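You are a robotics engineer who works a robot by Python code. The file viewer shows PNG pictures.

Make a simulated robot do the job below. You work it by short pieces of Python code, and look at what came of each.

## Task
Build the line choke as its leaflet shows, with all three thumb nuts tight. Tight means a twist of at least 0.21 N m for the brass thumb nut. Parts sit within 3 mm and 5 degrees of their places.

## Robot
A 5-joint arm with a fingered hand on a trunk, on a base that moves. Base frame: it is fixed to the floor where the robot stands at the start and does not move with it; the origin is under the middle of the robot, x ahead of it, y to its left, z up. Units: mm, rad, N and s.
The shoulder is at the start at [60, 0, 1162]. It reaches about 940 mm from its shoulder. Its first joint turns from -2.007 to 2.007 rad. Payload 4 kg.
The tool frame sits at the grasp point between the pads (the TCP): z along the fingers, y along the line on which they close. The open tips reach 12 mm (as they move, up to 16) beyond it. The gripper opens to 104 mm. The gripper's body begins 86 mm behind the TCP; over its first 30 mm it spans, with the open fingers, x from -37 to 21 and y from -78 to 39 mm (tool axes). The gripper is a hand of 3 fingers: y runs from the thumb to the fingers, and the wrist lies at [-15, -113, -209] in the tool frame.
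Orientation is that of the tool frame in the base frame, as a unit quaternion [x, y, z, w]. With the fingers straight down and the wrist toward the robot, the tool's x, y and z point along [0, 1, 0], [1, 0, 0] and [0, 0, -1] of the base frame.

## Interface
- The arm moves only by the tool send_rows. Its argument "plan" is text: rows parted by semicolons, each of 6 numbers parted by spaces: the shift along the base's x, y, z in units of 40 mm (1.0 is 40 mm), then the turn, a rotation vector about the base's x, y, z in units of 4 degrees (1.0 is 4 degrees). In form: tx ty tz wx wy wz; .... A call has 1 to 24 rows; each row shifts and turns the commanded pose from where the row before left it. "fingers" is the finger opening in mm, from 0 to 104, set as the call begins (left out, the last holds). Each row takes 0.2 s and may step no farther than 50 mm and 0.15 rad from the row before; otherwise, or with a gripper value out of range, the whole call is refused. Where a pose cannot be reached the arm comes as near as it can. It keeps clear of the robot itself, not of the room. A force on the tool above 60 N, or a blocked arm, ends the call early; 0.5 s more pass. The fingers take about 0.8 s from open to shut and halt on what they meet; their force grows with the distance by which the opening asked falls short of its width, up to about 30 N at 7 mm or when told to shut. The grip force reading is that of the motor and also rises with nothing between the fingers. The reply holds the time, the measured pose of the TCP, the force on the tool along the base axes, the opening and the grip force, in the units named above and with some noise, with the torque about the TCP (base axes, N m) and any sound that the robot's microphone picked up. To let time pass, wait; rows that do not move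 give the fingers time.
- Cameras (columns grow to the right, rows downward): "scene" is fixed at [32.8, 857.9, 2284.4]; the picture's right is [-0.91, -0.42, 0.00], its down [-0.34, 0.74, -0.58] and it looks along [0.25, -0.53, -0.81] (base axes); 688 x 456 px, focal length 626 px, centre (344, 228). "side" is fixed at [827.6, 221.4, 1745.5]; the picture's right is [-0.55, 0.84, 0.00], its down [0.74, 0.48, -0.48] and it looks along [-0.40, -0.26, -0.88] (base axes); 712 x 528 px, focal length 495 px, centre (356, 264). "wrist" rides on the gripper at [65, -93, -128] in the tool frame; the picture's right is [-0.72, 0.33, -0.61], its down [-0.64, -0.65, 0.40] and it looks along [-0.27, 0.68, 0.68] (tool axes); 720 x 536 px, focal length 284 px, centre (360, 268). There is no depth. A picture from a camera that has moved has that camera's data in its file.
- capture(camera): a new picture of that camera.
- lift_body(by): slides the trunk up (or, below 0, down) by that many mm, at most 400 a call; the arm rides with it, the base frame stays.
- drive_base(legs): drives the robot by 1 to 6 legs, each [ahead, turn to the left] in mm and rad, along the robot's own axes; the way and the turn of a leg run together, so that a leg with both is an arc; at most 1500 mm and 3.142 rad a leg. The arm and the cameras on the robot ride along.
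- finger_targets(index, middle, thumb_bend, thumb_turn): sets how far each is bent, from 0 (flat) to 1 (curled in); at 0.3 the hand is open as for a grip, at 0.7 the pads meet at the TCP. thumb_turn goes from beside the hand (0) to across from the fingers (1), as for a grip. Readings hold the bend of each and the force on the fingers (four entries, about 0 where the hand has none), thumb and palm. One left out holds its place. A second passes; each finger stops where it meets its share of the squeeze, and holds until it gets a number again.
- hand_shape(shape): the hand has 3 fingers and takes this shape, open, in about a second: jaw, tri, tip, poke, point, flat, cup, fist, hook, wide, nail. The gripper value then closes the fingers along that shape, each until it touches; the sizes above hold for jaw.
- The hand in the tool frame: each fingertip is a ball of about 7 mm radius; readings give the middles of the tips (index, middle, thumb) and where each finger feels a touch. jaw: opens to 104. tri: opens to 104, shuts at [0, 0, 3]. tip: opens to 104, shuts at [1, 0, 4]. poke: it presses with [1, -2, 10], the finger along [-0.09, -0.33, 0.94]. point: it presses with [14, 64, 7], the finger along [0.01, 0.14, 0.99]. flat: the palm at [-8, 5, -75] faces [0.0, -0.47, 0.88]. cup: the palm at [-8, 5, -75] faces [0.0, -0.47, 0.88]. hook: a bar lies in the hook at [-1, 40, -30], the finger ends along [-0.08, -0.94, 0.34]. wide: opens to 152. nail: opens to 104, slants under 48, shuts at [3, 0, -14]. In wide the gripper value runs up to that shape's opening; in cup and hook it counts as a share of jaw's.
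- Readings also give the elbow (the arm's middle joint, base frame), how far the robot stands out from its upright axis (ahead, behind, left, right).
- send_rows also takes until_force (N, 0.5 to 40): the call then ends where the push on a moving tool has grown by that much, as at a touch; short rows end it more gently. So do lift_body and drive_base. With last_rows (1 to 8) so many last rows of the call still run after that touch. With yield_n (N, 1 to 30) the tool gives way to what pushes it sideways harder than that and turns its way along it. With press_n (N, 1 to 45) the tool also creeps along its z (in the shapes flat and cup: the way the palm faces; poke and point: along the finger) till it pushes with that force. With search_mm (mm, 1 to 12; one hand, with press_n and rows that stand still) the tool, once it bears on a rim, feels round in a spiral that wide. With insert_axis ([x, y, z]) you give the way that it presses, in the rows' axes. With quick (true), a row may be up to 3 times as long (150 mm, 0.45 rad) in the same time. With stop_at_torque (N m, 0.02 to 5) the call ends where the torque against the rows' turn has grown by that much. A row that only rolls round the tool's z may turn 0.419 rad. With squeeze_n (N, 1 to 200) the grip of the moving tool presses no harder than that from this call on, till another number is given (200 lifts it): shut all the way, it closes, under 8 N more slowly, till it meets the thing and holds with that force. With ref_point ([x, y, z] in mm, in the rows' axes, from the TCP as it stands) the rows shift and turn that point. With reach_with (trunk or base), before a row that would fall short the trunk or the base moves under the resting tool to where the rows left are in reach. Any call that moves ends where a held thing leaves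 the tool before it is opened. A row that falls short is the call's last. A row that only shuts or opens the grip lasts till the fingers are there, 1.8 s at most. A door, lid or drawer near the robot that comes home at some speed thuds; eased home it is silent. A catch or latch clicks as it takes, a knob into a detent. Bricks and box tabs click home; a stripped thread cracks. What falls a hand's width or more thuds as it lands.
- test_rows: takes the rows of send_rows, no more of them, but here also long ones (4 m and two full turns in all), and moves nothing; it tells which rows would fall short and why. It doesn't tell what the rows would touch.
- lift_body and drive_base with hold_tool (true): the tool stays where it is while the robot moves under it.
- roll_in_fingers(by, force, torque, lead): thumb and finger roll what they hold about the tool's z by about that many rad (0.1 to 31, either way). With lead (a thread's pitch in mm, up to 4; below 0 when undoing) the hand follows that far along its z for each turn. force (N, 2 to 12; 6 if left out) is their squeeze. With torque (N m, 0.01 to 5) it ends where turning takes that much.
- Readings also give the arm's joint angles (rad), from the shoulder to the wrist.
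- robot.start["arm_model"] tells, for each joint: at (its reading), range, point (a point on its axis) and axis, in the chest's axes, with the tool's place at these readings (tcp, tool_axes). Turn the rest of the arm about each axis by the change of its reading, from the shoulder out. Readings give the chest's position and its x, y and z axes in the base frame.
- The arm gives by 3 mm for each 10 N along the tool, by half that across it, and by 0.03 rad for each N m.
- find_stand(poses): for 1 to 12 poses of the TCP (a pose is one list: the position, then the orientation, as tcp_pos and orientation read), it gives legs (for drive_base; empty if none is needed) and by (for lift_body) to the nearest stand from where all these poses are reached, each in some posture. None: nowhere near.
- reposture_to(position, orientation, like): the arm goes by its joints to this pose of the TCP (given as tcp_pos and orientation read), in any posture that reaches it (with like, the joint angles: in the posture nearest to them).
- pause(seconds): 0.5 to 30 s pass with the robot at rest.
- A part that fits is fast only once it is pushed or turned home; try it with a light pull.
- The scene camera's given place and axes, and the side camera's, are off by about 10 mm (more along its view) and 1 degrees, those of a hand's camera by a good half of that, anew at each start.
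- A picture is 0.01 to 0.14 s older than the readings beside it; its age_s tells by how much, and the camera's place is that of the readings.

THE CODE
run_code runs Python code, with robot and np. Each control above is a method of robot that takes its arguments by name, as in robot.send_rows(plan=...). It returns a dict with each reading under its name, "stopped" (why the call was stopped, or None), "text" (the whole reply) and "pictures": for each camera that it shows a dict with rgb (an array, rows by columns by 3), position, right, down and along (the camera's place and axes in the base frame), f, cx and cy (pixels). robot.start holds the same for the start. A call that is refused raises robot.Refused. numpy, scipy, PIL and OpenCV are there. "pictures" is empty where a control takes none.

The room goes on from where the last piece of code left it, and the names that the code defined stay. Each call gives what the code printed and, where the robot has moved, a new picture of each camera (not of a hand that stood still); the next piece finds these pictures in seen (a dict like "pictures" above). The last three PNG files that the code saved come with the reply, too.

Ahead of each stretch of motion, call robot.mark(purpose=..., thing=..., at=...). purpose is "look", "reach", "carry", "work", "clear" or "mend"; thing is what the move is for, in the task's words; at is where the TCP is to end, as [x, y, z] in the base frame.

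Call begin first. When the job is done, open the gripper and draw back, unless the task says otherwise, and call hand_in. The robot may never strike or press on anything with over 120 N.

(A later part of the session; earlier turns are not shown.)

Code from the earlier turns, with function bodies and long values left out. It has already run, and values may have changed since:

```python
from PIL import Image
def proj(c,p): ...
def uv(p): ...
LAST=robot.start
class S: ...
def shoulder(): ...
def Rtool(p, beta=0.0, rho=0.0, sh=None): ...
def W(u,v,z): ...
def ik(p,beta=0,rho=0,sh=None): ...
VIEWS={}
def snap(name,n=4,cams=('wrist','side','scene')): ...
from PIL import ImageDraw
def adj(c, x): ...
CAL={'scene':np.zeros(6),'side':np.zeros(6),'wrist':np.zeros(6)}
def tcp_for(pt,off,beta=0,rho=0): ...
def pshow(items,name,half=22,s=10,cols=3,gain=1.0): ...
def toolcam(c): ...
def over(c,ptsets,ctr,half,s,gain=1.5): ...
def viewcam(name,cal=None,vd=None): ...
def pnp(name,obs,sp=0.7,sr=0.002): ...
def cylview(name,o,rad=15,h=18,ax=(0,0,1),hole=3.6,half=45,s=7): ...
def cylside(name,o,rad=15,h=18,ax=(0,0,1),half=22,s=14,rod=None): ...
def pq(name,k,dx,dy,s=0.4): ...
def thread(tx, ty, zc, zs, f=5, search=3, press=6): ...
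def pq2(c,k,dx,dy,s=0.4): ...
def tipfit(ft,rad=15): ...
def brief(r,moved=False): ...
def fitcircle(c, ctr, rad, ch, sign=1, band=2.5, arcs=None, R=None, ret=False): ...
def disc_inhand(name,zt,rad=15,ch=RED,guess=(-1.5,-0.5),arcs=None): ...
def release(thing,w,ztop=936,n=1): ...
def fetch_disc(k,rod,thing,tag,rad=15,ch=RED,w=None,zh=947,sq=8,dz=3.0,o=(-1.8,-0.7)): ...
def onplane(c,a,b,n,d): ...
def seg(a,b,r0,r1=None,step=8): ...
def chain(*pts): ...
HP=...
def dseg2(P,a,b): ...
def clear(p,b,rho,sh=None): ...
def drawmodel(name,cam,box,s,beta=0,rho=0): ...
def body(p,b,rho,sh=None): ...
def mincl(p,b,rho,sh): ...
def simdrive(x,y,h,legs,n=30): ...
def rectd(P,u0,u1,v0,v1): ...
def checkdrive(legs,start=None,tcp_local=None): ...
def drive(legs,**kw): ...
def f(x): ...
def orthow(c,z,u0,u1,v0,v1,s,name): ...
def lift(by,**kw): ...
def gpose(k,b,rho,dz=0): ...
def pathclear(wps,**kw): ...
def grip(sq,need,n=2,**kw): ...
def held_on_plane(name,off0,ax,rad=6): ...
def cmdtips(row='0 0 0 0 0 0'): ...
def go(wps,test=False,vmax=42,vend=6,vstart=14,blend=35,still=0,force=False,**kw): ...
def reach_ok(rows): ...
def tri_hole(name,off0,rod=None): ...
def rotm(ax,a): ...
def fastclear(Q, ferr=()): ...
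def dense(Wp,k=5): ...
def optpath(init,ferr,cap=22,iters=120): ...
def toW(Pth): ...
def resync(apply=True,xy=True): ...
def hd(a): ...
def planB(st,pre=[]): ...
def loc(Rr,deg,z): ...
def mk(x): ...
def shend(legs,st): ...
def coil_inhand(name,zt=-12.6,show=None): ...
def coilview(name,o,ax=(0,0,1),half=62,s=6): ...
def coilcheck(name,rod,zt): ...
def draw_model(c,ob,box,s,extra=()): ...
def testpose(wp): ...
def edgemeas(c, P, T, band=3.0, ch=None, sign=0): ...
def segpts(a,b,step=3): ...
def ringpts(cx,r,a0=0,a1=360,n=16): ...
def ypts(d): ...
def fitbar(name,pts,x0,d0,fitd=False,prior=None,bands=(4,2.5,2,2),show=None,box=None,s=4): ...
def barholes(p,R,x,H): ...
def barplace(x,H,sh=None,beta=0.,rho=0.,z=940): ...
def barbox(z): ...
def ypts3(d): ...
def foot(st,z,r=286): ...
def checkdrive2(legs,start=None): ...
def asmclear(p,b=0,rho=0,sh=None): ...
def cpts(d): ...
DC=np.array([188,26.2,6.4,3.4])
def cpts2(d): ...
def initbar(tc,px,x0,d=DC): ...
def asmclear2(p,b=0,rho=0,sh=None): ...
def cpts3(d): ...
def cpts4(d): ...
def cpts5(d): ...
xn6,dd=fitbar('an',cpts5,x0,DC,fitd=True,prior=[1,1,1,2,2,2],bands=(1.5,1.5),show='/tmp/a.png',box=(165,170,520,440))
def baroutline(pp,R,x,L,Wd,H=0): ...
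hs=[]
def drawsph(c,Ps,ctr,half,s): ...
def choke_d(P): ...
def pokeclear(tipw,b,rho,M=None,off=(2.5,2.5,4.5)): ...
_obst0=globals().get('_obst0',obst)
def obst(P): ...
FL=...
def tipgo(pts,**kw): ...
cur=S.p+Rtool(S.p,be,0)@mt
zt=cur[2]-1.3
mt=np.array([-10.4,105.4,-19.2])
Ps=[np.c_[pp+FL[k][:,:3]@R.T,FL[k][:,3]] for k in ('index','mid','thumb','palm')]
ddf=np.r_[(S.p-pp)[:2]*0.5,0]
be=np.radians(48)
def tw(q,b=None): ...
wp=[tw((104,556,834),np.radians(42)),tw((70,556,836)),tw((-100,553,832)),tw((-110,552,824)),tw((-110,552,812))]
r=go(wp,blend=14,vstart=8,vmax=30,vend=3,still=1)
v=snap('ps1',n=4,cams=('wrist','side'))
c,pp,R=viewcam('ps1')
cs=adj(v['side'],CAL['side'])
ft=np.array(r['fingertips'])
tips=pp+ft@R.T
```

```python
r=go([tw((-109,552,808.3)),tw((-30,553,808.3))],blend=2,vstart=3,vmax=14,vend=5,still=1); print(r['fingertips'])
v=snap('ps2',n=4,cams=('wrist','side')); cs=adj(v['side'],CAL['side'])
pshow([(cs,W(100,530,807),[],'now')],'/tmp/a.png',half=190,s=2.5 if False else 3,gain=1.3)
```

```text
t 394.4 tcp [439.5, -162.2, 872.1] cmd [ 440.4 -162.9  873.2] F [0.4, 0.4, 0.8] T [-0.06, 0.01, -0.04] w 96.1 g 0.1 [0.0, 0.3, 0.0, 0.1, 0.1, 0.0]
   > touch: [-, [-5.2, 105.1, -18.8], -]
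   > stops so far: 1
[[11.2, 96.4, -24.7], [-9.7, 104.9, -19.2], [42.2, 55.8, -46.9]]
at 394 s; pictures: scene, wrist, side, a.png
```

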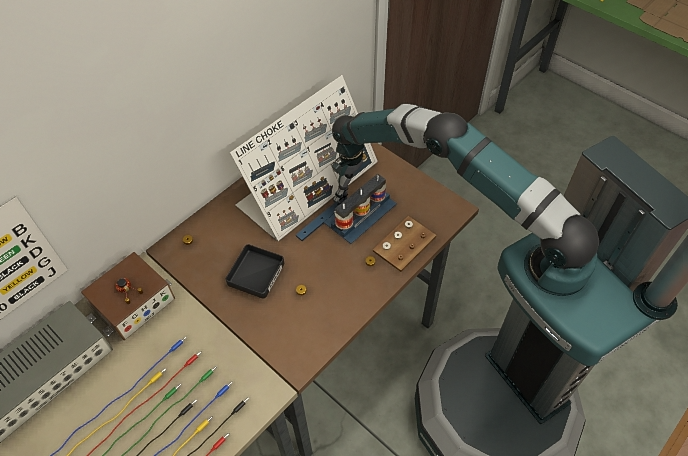

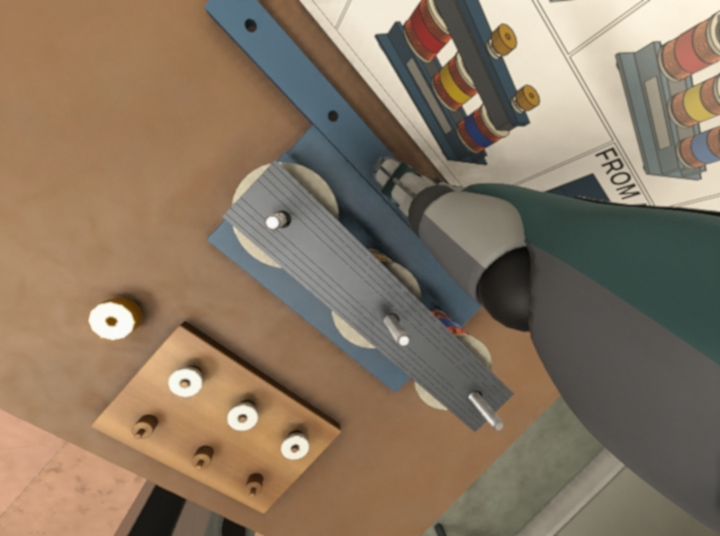

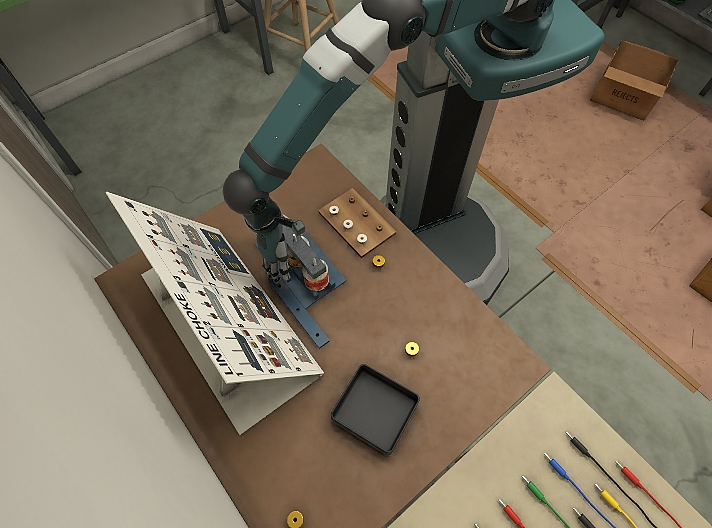

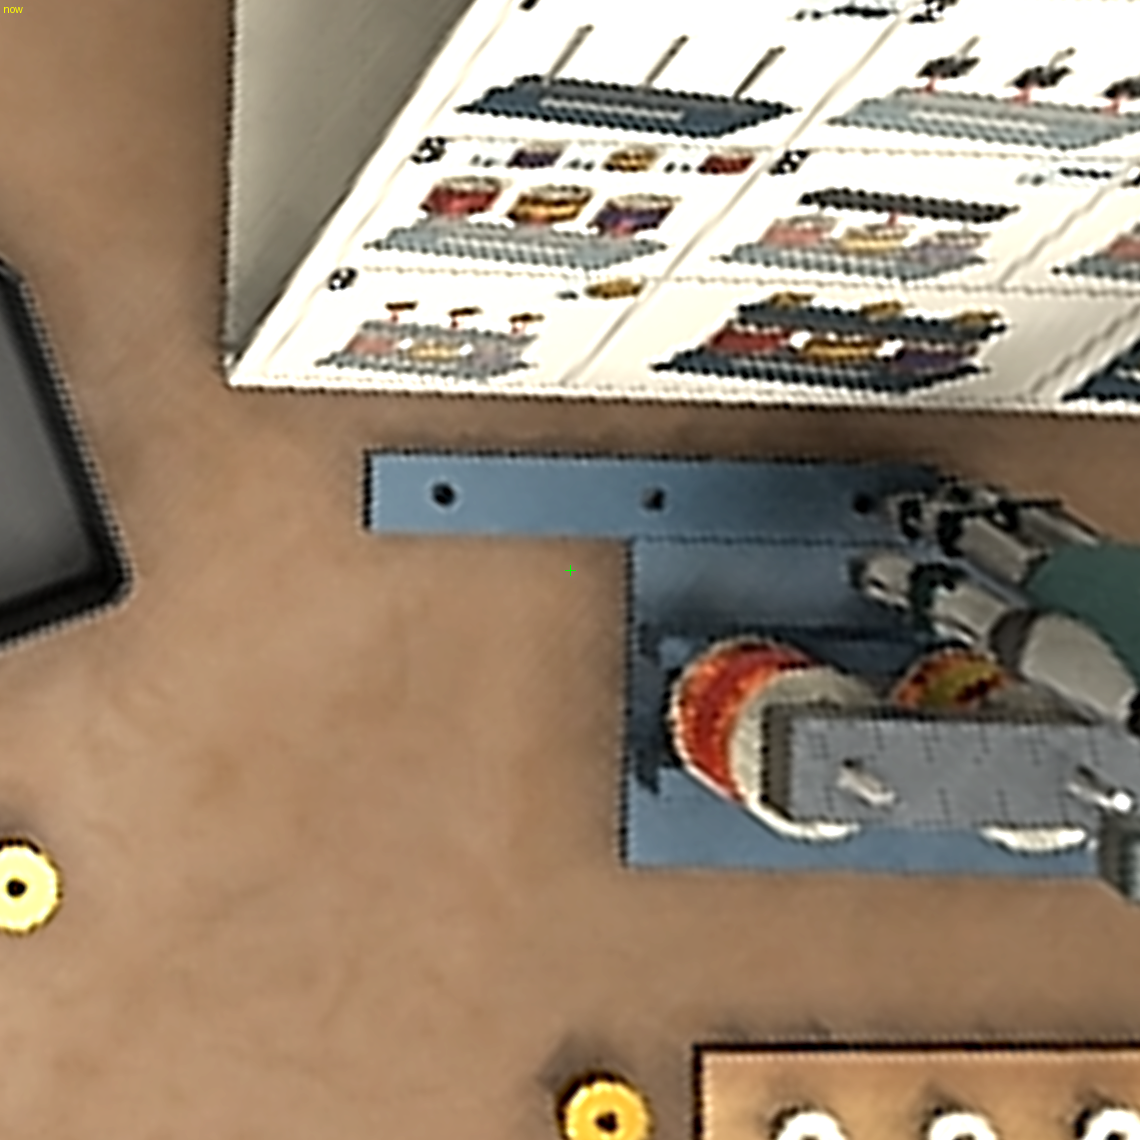

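```python
r=go([tw((42,555,808.6))],vstart=5,vmax=16,vend=4)
r=go([tw((39,555,812)),tw((42,556,826)),tw((170,573,826)),tw((184,576.5,817))],blend=10,vstart=5,vmax=32,vend=3,still=1)
v=snap('ps3',n=4,cams=('wrist','side')); c,pp,R=viewcam('ps3'); cs=adj(v['side'],CAL['side']); ft=np.array(r['fingertips']); tips=pp+ft@R.T; print([uv(x).round(1) for x in tips])
pshow([(cs,W(150,530,807),[],'now')],'/tmp/a.png',half=150,s=3,gain=1.3)
```

```text
t 396.1 tcp [459.7, -104.4, 874.4] cmd [ 461.  -103.9  874.2] F [0.4, 0.2, -0.6] T [-0.06, 0.01, -0.02] w 96.1 g 0.2 [0.0, 0.3, 0.0, 0.0, 0.0, 0.1]
   > stops so far: 1
t 398.0 tcp [518.8, 8.6, 880.8] cmd [521.6   7.7 882.5] F [-0.2, 0.6, -0.1] T [-0.02, -0.02, 0.0] w 96.1 g 0.0 [0.0, 0.1, 0.0, 0.1, 0.0, 0.0]
   > stops so far: 1
[array([204.5, 566.7, 826.1]), array([183.9, 576.1, 815.5]), array([229.8, 548.4, 870. ])]
at 398 s; pictures: scene, wrist, side, a.png
```

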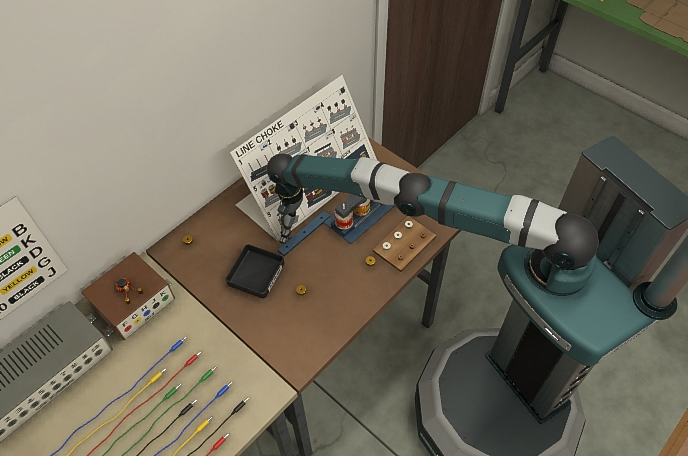

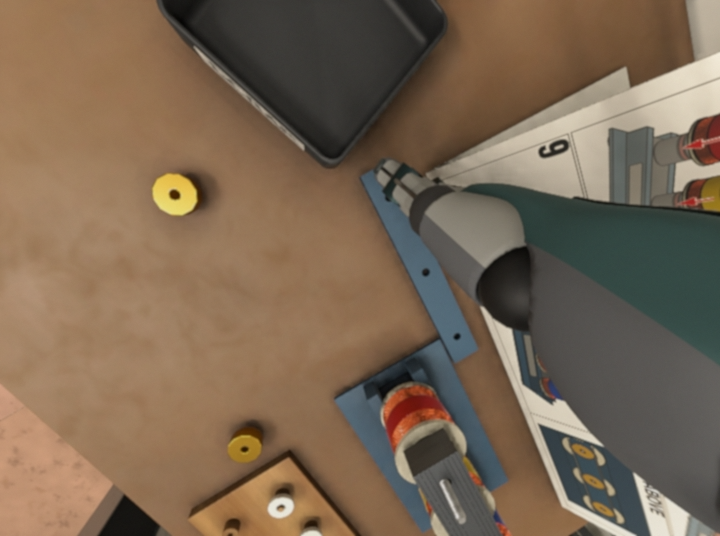

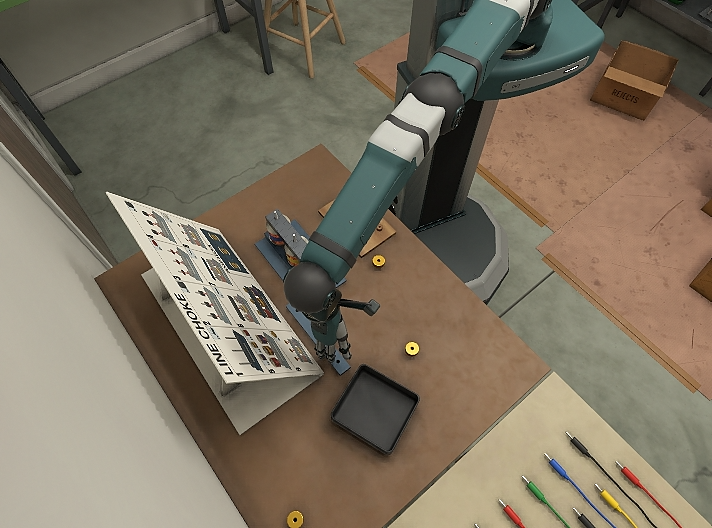

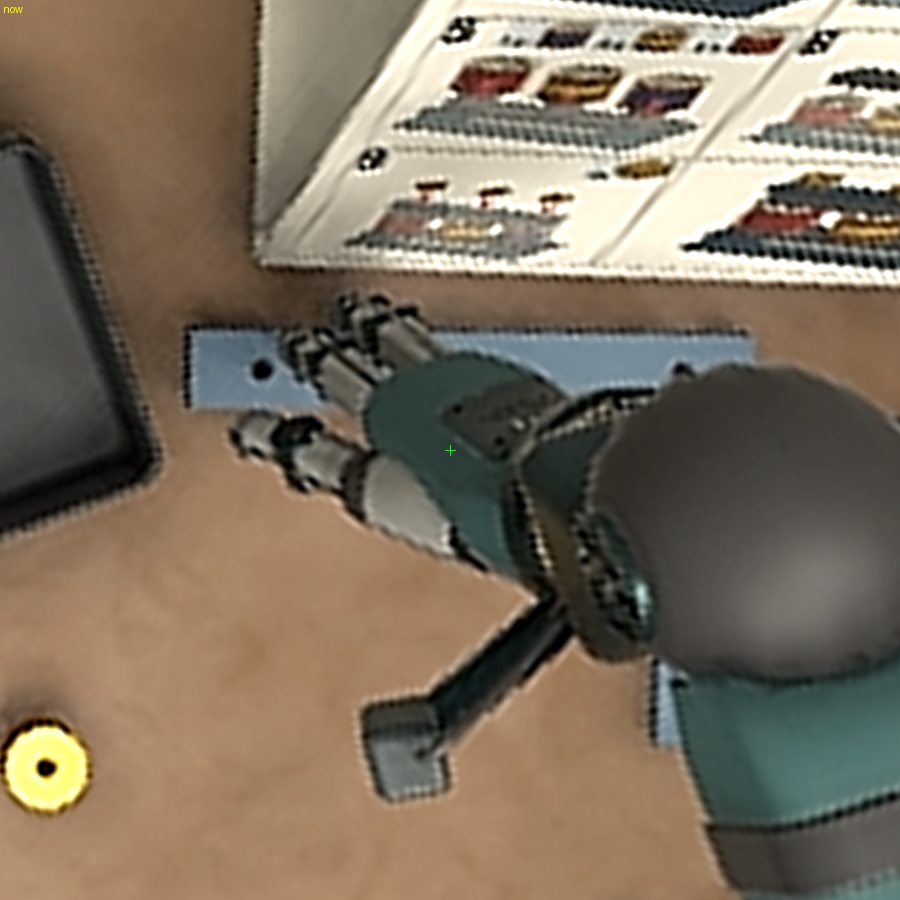

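```python
ddf=np.r_[(S.p-pp)[:2],0]; dzf=(S.p-pp)[2]; print(S.p-pp)
zt=808.3+dzf*0.7
r=go([tw((184,579,zt+5)),tw((184,579,zt)),tw((184,573,zt)),tw((181,544,zt))],blend=2,vstart=3,vmax=7,vend=3,still=1)
v=snap('ps4',n=4,cams=('wrist','side')); c,pp,R=viewcam('ps4'); cs=adj(v['side'],CAL['side']); ft=np.array(r['fingertips']); tips=pp+ft@R.T; print([uv(x).round(1) for x in tips])
pshow([(cs,W(150,530,807),[],'side'),(c,W(150,530,807),[],'wrist')],'/tmp/a.png',half=130,s=3,gain=1.3)
```

```text
[2.28 0.13 1.25]
Traceback (most recent call last):
  File "code175", line 4, in <module>
    r=go([tw((184,579,zt+5)),tw((184,579,zt)),tw((184,573,zt)),tw((181,544,zt))],blend=2,vstart=3,vmax=7,vend=3,still=1)
  File "code64", line 17, in go
    assert force or bad is None,bad
           ^^^^^^^^^^^^^^^^^^^^
AssertionError: would fall short: row 2 (row 2: the arm is stretched; short by 5.0 mm and 0.0 rad; another posture of the arm reaches the last pose; with reach_with the robot looks for a place from which the rows are in reach)
at 398 s; pictures: scene, wrist, side
```

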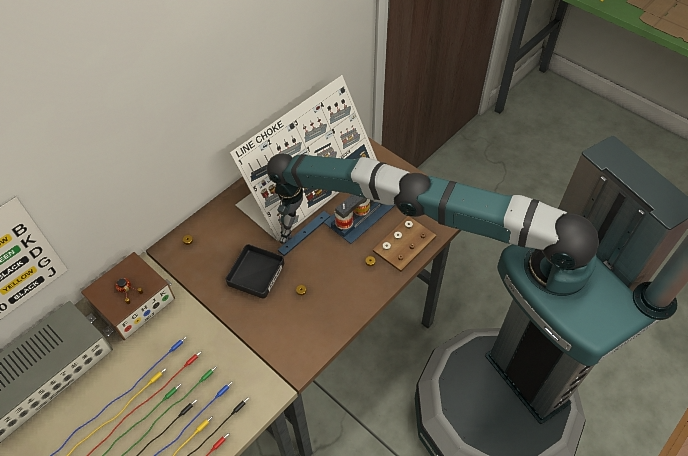

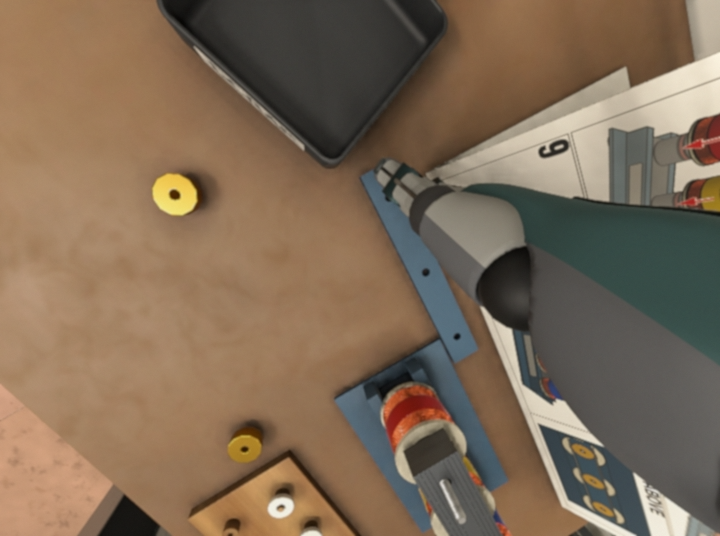

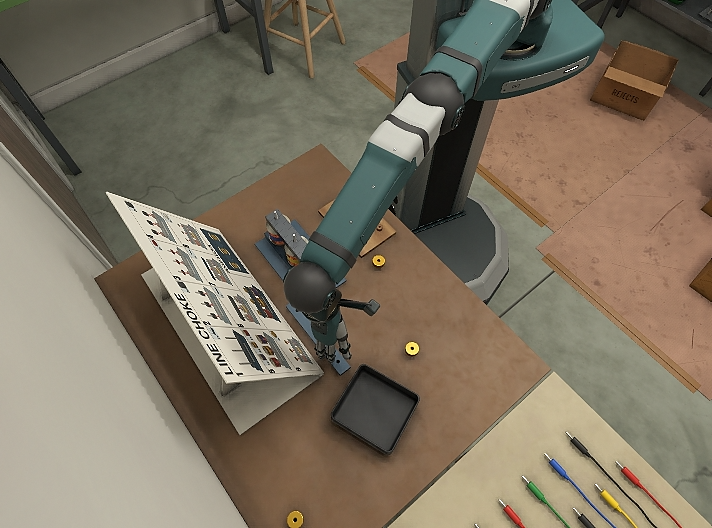

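```python
be=np.radians(41); ddf=ddf*0.8; zt=808.6
r=go([tw((184,579,zt+7))],vstart=6,vmax=14,vend=4)
r=go([tw((184,579,zt)),tw((184,573,zt)),tw((181,544,zt))],blend=2,vstart=3,vmax=7,vend=3,still=1)
v=snap('ps4',n=4,cams=('wrist','side')); c,pp,R=viewcam('ps4'); cs=adj(v['side'],CAL['side']); ft=np.array(r['fingertips']); tips=pp+ft@R.T; print([uv(x).round(1) for x in tips])
pshow([(cs,W(150,530,807),[],'side'),(c,W(150,530,807),[],'wrist')],'/tmp/a.png',half=130,s=3,gain=1.3)
```

```text
t 399.1 tcp [515.8, 4.9, 869.3] cmd [517.3   6.6 870.3] F [0.5, 0.1, -0.6] T [0.0, 0.03, -0.01] w 96.1 g 0.1 [0.0, 0.0, 0.0, 0.0, 0.0, 0.0]
   > stops so far: 1
t 401.0 tcp [481.5, 14.8, 862.2] cmd [483.   13.5 863.3] F [-0.3, 0.3, -0.2] T [-0.02, -0.02, 0.02] w 96.1 g 0.0 [0.0, 0.1, 0.0, 0.0, 0.0, 0.0]
   > stops so far: 1
[array([201.6, 534.8, 818.4]), array([181.4, 545.5, 808.2]), array([225.1, 511.2, 860.7])]
at 401 s; pictures: scene, wrist, side, a.png
```

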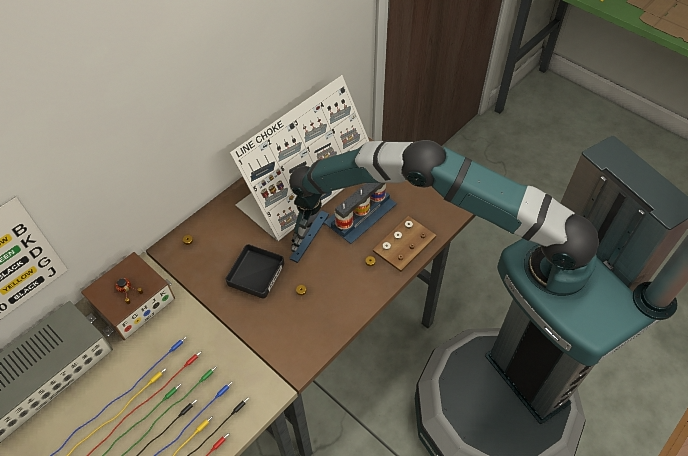

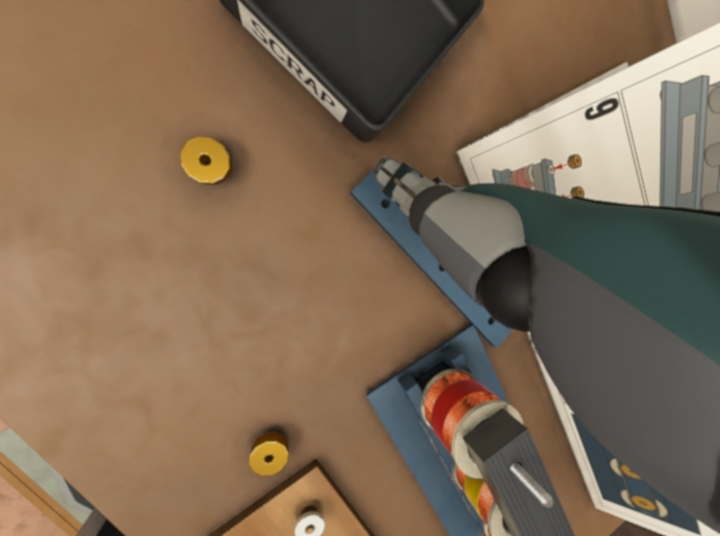

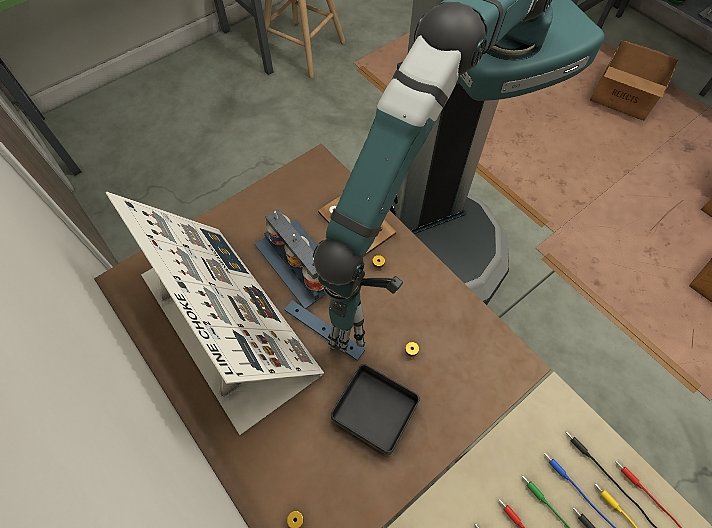

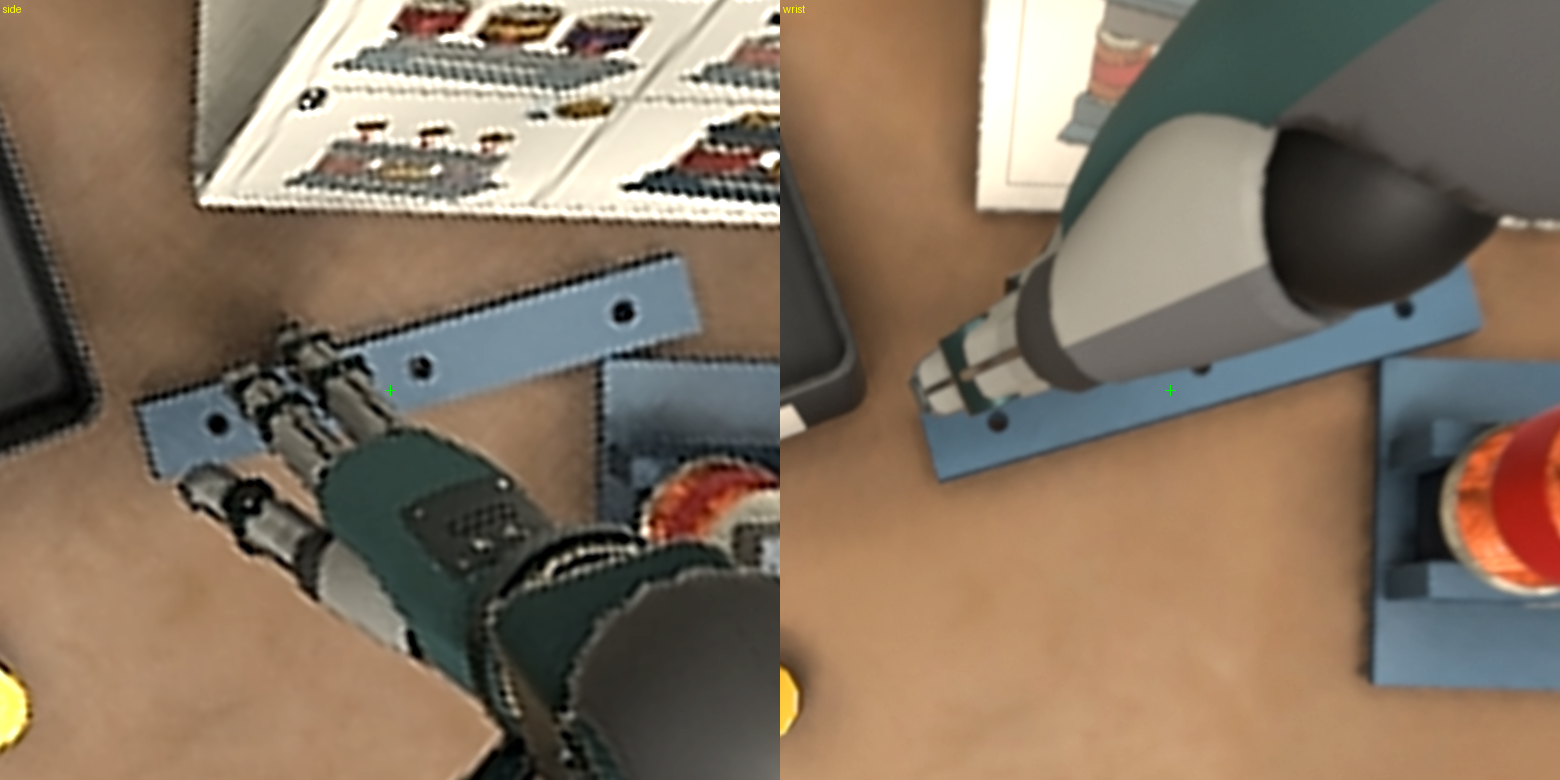

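```python
import inspect
o=snap('now0',3)
for c in ('wrist','side','scene'):
    im=Image.fromarray(np.clip(o[c]['rgb'],0,255).astype(np.uint8))
    if c=='side': im=im.resize((im.width*2,im.height*2),Image.LANCZOS)
    if c=='wrist': im=im.resize((int(im.width*1.5),int(im.height*1.5)),Image.LANCZOS)
    im.save(c+'_now.png')
print(LAST['text'])
```

```text
time_s: 401.0
tcp_pos: [481.5, 14.8, 862.2]
orientation: [0.66, 0.664, -0.249, -0.247]
ft_force: [-0.3, 0.3, -0.2]
ft_torque: [-0.02, -0.02, 0.02]
width: 96.1
gripper_force: 0.0
shape: flat
bend: [0.0, 0.0, 0.32, 0.0]
finger forces: [0.0, 0.1, 0.0, 0.0, 0.0, 0.0]
fingertips: [[11.2, 96.4, -24.7], [-11.3, 106.0, -19.6], [40.9, 57.3, -46.8]]
joint angles: [0.981, 1.183, 0.0, 1.087, 0.0, 0.942, -0.003]
elbow: [238.7, -0.8, 1296.3]
joints allow a turn about the tool's z of: [0.0, 0.0]
trunk travel left (down, up): [-714.0, 276.0]
robot x, y, heading: [-123.7, -51.4, 0.983]
stands out: [479.0, 286.0, 326.0, 576.0]
chest position: [-123.3, -51.8, 1201.1]
chest axes: [[0.5554, 0.8316, 0.0], [-0.8316, 0.5554, 0.0002], [0.0002, -0.0001, 1.0]]
stops so far: 1
at 401 s; pictures: wrist_now.png, side_now.png, scene_now.png
```

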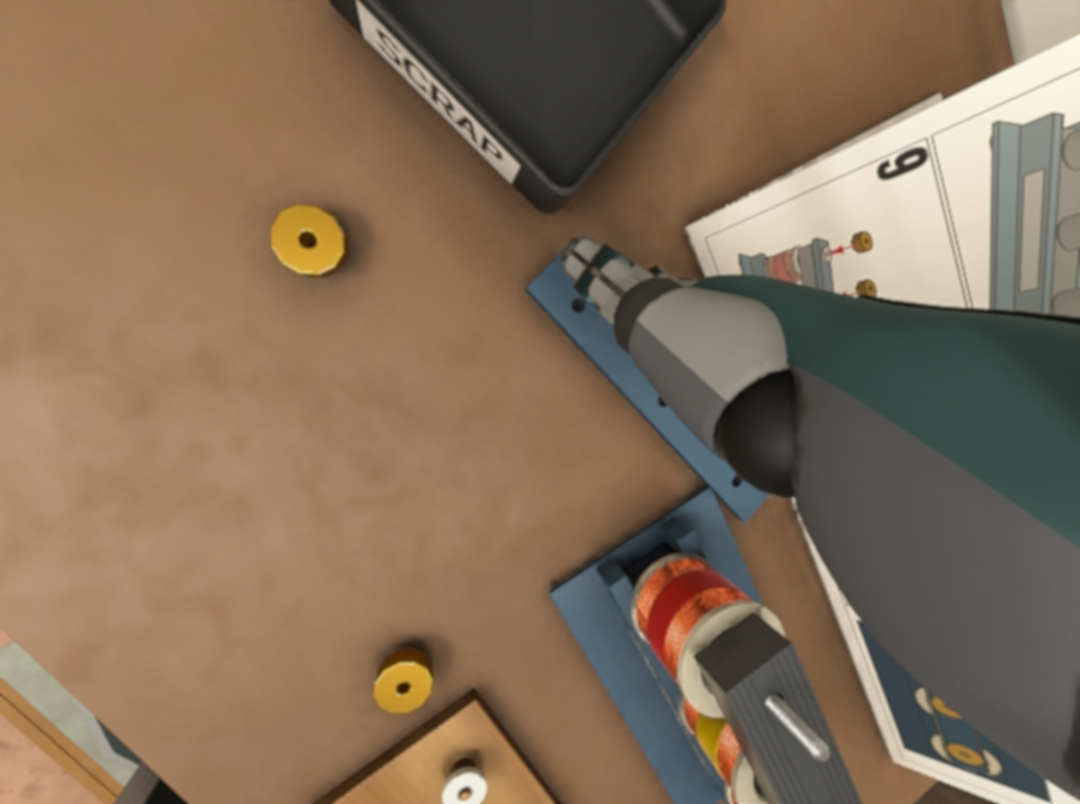

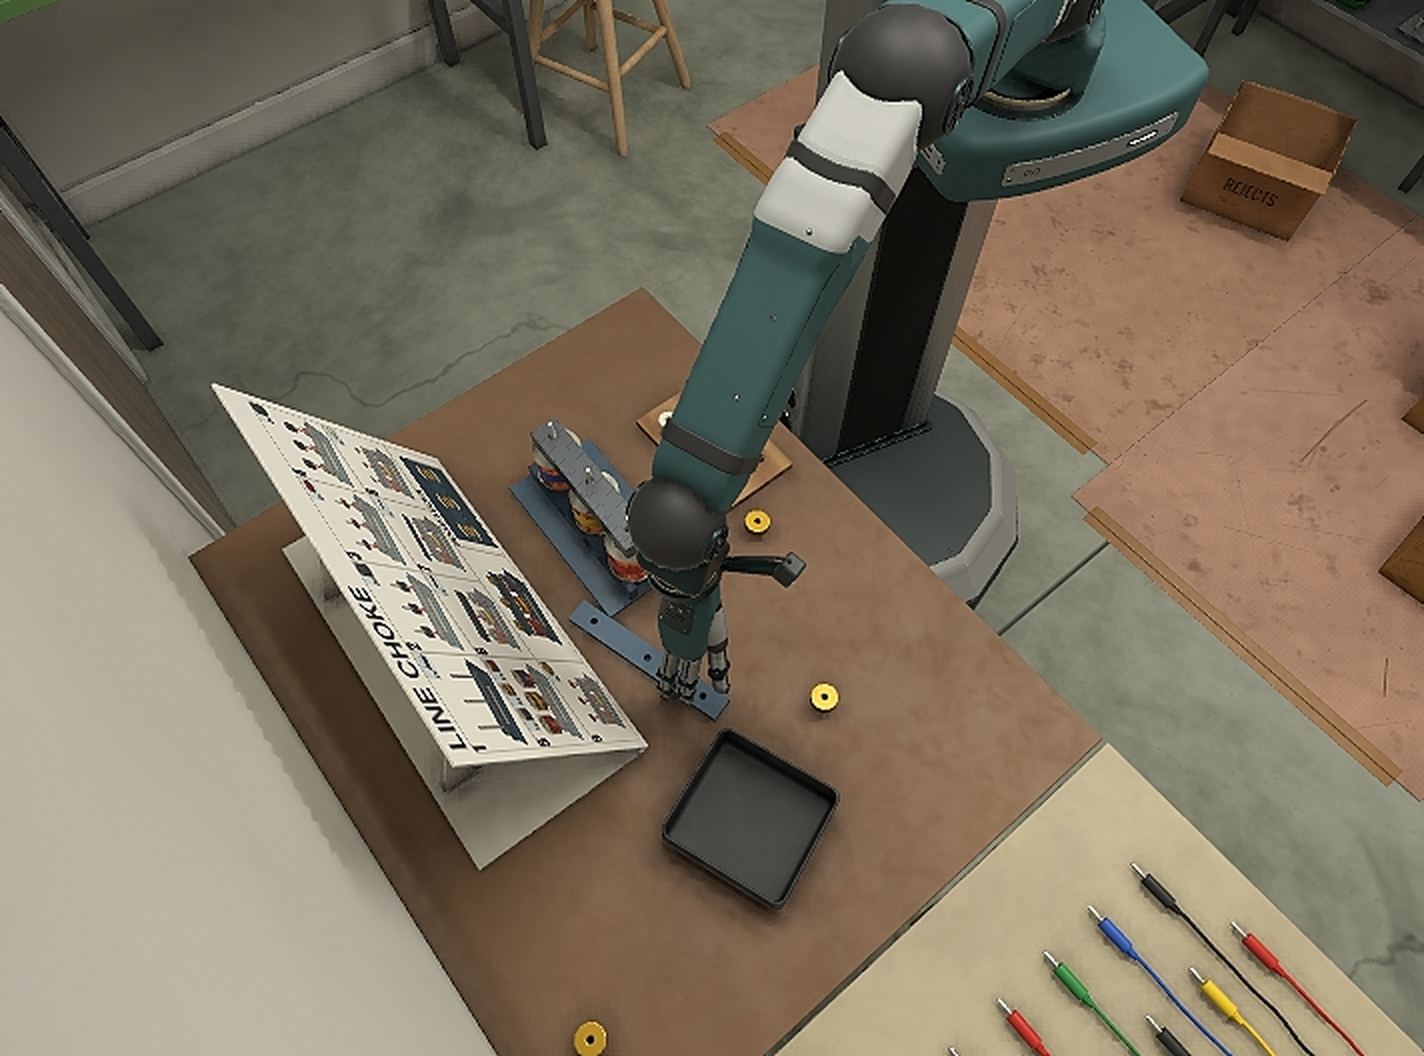

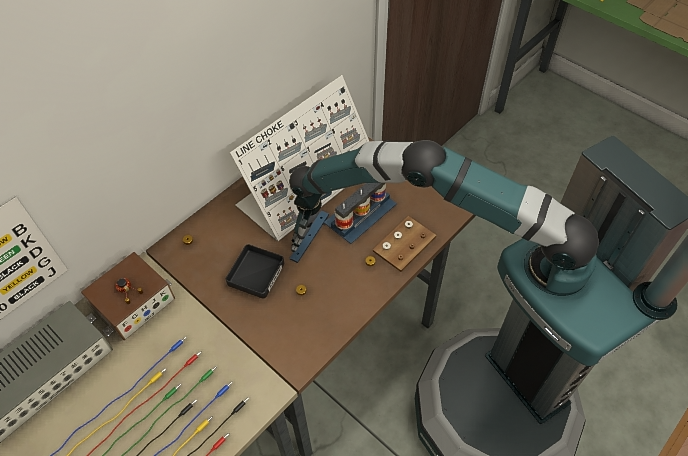

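```python
print({k:v.shape for k,v in HP.items()})
for k,v in HP.items(): print(k, v.round(0).tolist()[:14])
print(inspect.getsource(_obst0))
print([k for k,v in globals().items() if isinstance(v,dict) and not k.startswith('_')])
print(list(VIEWS.keys()))
print(be,ddf,mt, uv(shoulder()), shoulder())
```

```text
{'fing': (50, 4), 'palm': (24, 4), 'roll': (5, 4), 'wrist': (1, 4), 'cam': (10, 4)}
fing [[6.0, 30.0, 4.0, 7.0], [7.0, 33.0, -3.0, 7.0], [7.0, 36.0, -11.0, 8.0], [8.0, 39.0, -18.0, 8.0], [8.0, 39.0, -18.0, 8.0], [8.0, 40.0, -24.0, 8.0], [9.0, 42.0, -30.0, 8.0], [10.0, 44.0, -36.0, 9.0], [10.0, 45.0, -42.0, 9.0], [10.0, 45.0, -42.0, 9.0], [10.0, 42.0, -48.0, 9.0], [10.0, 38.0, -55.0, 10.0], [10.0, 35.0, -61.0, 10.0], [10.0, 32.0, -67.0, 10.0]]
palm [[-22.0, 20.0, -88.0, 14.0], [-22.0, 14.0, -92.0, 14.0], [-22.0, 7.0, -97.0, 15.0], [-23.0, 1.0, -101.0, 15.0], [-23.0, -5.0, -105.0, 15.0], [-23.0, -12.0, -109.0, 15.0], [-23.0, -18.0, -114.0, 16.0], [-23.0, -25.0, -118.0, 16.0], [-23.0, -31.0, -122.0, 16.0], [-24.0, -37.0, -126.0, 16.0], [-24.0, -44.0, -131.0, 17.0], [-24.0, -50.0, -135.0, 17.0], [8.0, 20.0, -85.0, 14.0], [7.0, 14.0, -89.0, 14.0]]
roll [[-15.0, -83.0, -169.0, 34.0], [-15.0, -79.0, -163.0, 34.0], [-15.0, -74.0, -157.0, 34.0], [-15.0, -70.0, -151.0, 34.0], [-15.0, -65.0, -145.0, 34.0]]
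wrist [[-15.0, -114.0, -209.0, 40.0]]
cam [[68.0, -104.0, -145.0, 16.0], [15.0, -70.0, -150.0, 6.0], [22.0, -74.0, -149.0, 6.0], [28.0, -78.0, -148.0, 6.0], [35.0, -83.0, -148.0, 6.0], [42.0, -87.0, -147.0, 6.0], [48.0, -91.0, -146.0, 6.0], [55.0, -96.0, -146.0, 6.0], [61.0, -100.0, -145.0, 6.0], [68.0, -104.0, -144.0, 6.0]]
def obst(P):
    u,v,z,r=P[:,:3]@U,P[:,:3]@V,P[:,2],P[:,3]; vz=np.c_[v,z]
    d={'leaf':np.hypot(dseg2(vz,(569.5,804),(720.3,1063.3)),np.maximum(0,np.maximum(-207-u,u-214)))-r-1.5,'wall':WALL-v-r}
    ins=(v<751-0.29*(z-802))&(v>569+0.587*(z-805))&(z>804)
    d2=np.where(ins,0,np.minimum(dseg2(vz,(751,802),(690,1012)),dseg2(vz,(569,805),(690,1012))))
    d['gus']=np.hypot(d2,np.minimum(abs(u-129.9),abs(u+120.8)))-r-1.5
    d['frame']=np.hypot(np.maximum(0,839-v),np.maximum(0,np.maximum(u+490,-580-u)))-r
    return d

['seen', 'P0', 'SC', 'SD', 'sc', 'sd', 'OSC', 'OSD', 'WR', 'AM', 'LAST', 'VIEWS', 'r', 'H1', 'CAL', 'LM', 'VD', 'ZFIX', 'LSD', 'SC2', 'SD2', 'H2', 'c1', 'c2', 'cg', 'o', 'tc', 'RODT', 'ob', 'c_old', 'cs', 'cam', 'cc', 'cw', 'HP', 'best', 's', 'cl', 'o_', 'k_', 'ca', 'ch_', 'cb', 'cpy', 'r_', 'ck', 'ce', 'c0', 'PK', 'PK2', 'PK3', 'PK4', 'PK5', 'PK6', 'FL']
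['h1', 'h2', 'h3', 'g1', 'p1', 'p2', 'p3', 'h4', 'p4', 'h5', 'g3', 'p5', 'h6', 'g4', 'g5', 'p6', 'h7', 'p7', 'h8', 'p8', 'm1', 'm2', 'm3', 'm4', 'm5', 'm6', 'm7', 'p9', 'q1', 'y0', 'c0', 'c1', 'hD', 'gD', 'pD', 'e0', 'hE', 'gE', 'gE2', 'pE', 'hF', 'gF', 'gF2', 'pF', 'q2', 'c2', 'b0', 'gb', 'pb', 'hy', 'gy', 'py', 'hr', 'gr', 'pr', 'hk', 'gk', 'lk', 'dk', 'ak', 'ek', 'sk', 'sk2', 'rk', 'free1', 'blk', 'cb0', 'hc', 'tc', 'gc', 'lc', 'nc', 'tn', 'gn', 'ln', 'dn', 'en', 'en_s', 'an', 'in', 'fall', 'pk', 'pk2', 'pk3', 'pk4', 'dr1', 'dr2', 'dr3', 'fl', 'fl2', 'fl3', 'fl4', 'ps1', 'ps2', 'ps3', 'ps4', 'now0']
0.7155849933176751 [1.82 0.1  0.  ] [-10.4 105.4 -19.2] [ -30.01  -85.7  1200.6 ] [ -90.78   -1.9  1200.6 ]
at 401 s; pictures: none, as the robot has not moved
```

```python
ims=[]
for n in ('gn','ln','en','an','in'):
    v=VIEWS[n]; r=v['r']; print(n, r['time_s'], uv(r['tcp_pos']).round(1), r['fingertips'], r['finger forces'], r['ft_force'], r['width'])
    im=Image.fromarray(np.clip(v['wrist']['rgb'],0,255).astype(np.uint8)).crop((200,100,560,460)).resize((720,720),Image.BICUBIC); ImageDraw.Draw(im).text((5,5),n,fill=(255,255,0)); ims.append(im)
M=Image.new('RGB',(1440,1440))
for i,im in enumerate([ims[0],ims[2],ims[3],ims[4]]): M.paste(im,((i%2)*720,(i//2)*720))
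M.save('old.png')
print(DC,dd)
```

```text
gn 343.9 [169.2 432.8 793. ] [[0.9, 16.9, -14.5], [-8.7, -3.2, -58.6], [3.4, -20.2, -15.1]] [16.4, 0.0, 0.0, 0.1, 15.0, 0.1] [0.7, -0.7, 4.3] 20.5
ln 345.1 [169.4 432.3 803. ] [[1.9, 17.4, -12.9], [-8.7, -3.2, -58.6], [3.3, -19.0, -14.5]] [12.5, 0.1, 0.1, 0.1, 12.8, 0.0] [0.2, -0.1, -0.5] 19.9
en 356.3 [ 82.6 388.7 933.1] [[2.6, 17.0, -13.5], [-8.7, -3.2, -58.6], [2.6, -18.1, -13.9]] [12.4, 0.0, 0.1, 0.0, 13.0, 0.0] [0.7, 0.2, -0.9] 20.1
an 358.3 [-20.6 483.7 934.6] [[2.6, 17.0, -13.5], [-8.7, -3.2, -58.6], [2.6, -18.1, -13.9]] [12.4, 0.1, 0.1, 0.1, 13.1, 0.0] [0.0, 0.6, -1.2] 20.1
in 361.2 [-20.4 484.1 911.9] [[4.4, 2.8, -16.8], [-8.7, -3.0, -58.2], [3.7, -7.6, -17.4]] [0.0, 0.1, 0.0, 0.0, 0.0, 0.0] [-0.7, -0.2, -0.7] 2.9
[188.   26.2   6.4   3.4] [188.05  26.12   7.68   3.49]
at 401 s; pictures: old.png
```

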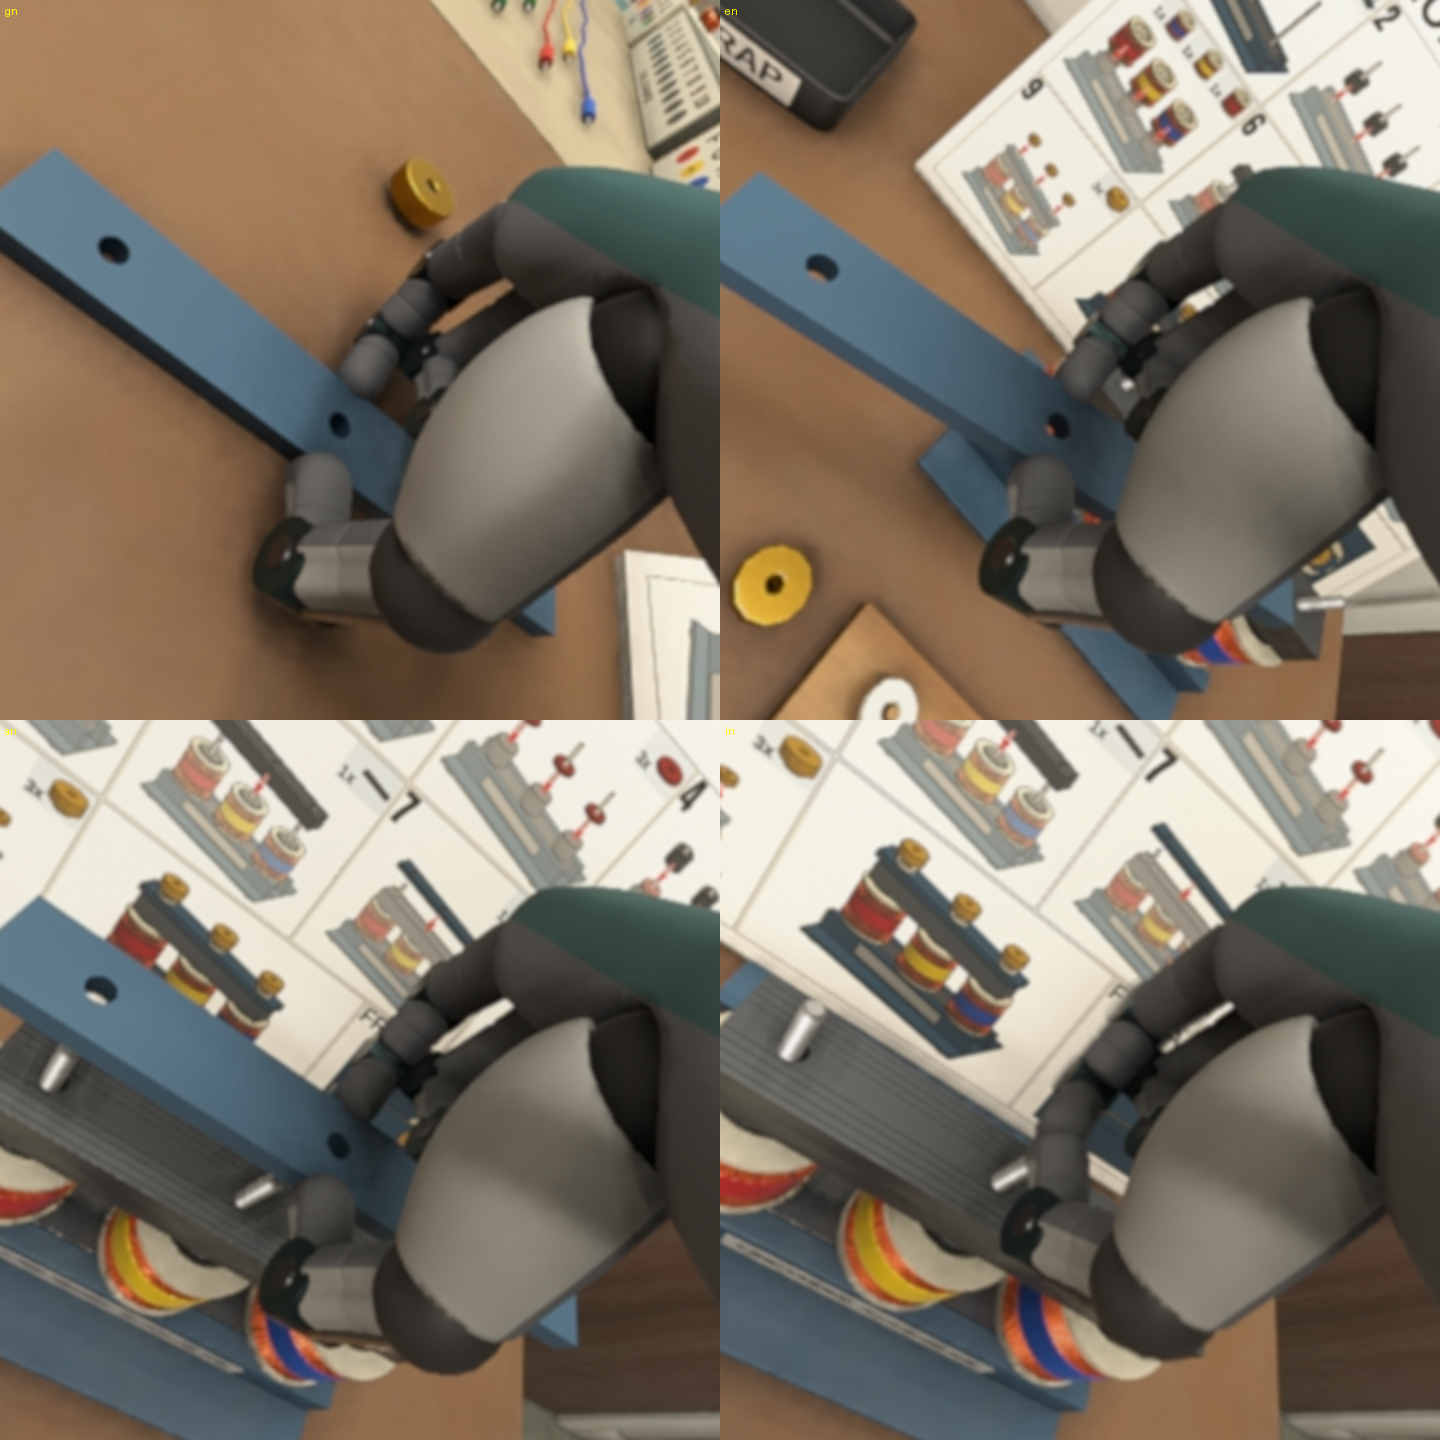

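```python
for n in ('nc','tn','gn','dn'):
    r=VIEWS[n]['r']; print(n,r['shape'],r['width'],r['fingertips'],r['bend'],uv(r['tcp_pos']).round(1))
ims=[]
for n in ('tn','en'):
    tc=toolcam(VIEWS[n]['wrist']); box=(340,170,500,330); s=6
    im=Image.fromarray(np.clip(255*(np.clip(np.asarray(tc['rgb'],float),0,255)/255)**(1/1.6),0,255).astype(np.uint8)).crop(box).resize((160*s,160*s),Image.BICUBIC); d=ImageDraw.Draw(im)
    for y in range(10,71,10):
        for z in range(-70,1,10):
            a,b=(proj(tc,[4+(-z-14)*0.1,y,z])-box[:2])*s; d.ellipse([a-2,b-2,a+2,b+2],fill=(0,255,0)); d.text((a+3,b),f'{y},{z}',fill=(255,255,0))
    a,b=(proj(tc,VIEWS[n]['r']['fingertips'][0])-box[:2])*s; d.ellipse([a-4,b-4,a+4,b+4],fill=(255,0,0))
    ims.append(im)
M=Image.new('RGB',(1920,960)); M.paste(ims[0],(0,0)); M.paste(ims[1],(960,0)); M.save('fing.png')
```

```text
nc nail 97.3 [[0.2, 58.8, 2.2], [-8.9, -4.2, -43.8], [-0.4, -57.7, 2.1]] [0.3, 0.91, 0.35, 0.98] [171.1 429.4 827.8]
tn nail 40.3 [[1.0, 27.0, -13.8], [-9.4, -3.8, -46.8], [1.3, -28.3, -15.6]] [0.65, 0.93, 0.43, 1.0] [168.8 433.4 792.9]
gn nail 20.5 [[0.9, 16.9, -14.5], [-8.7, -3.2, -58.6], [3.4, -20.2, -15.1]] [0.72, 1.0, 0.5, 1.0] [169.2 432.8 793. ]
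dn nail 19.8 [[1.9, 17.4, -12.9], [-8.7, -3.2, -58.6], [1.9, -19.3, -14.6]] [0.72, 1.0, 0.5, 1.0] [-92.4 453.8 934.7]
at 401 s; pictures: fing.png
```

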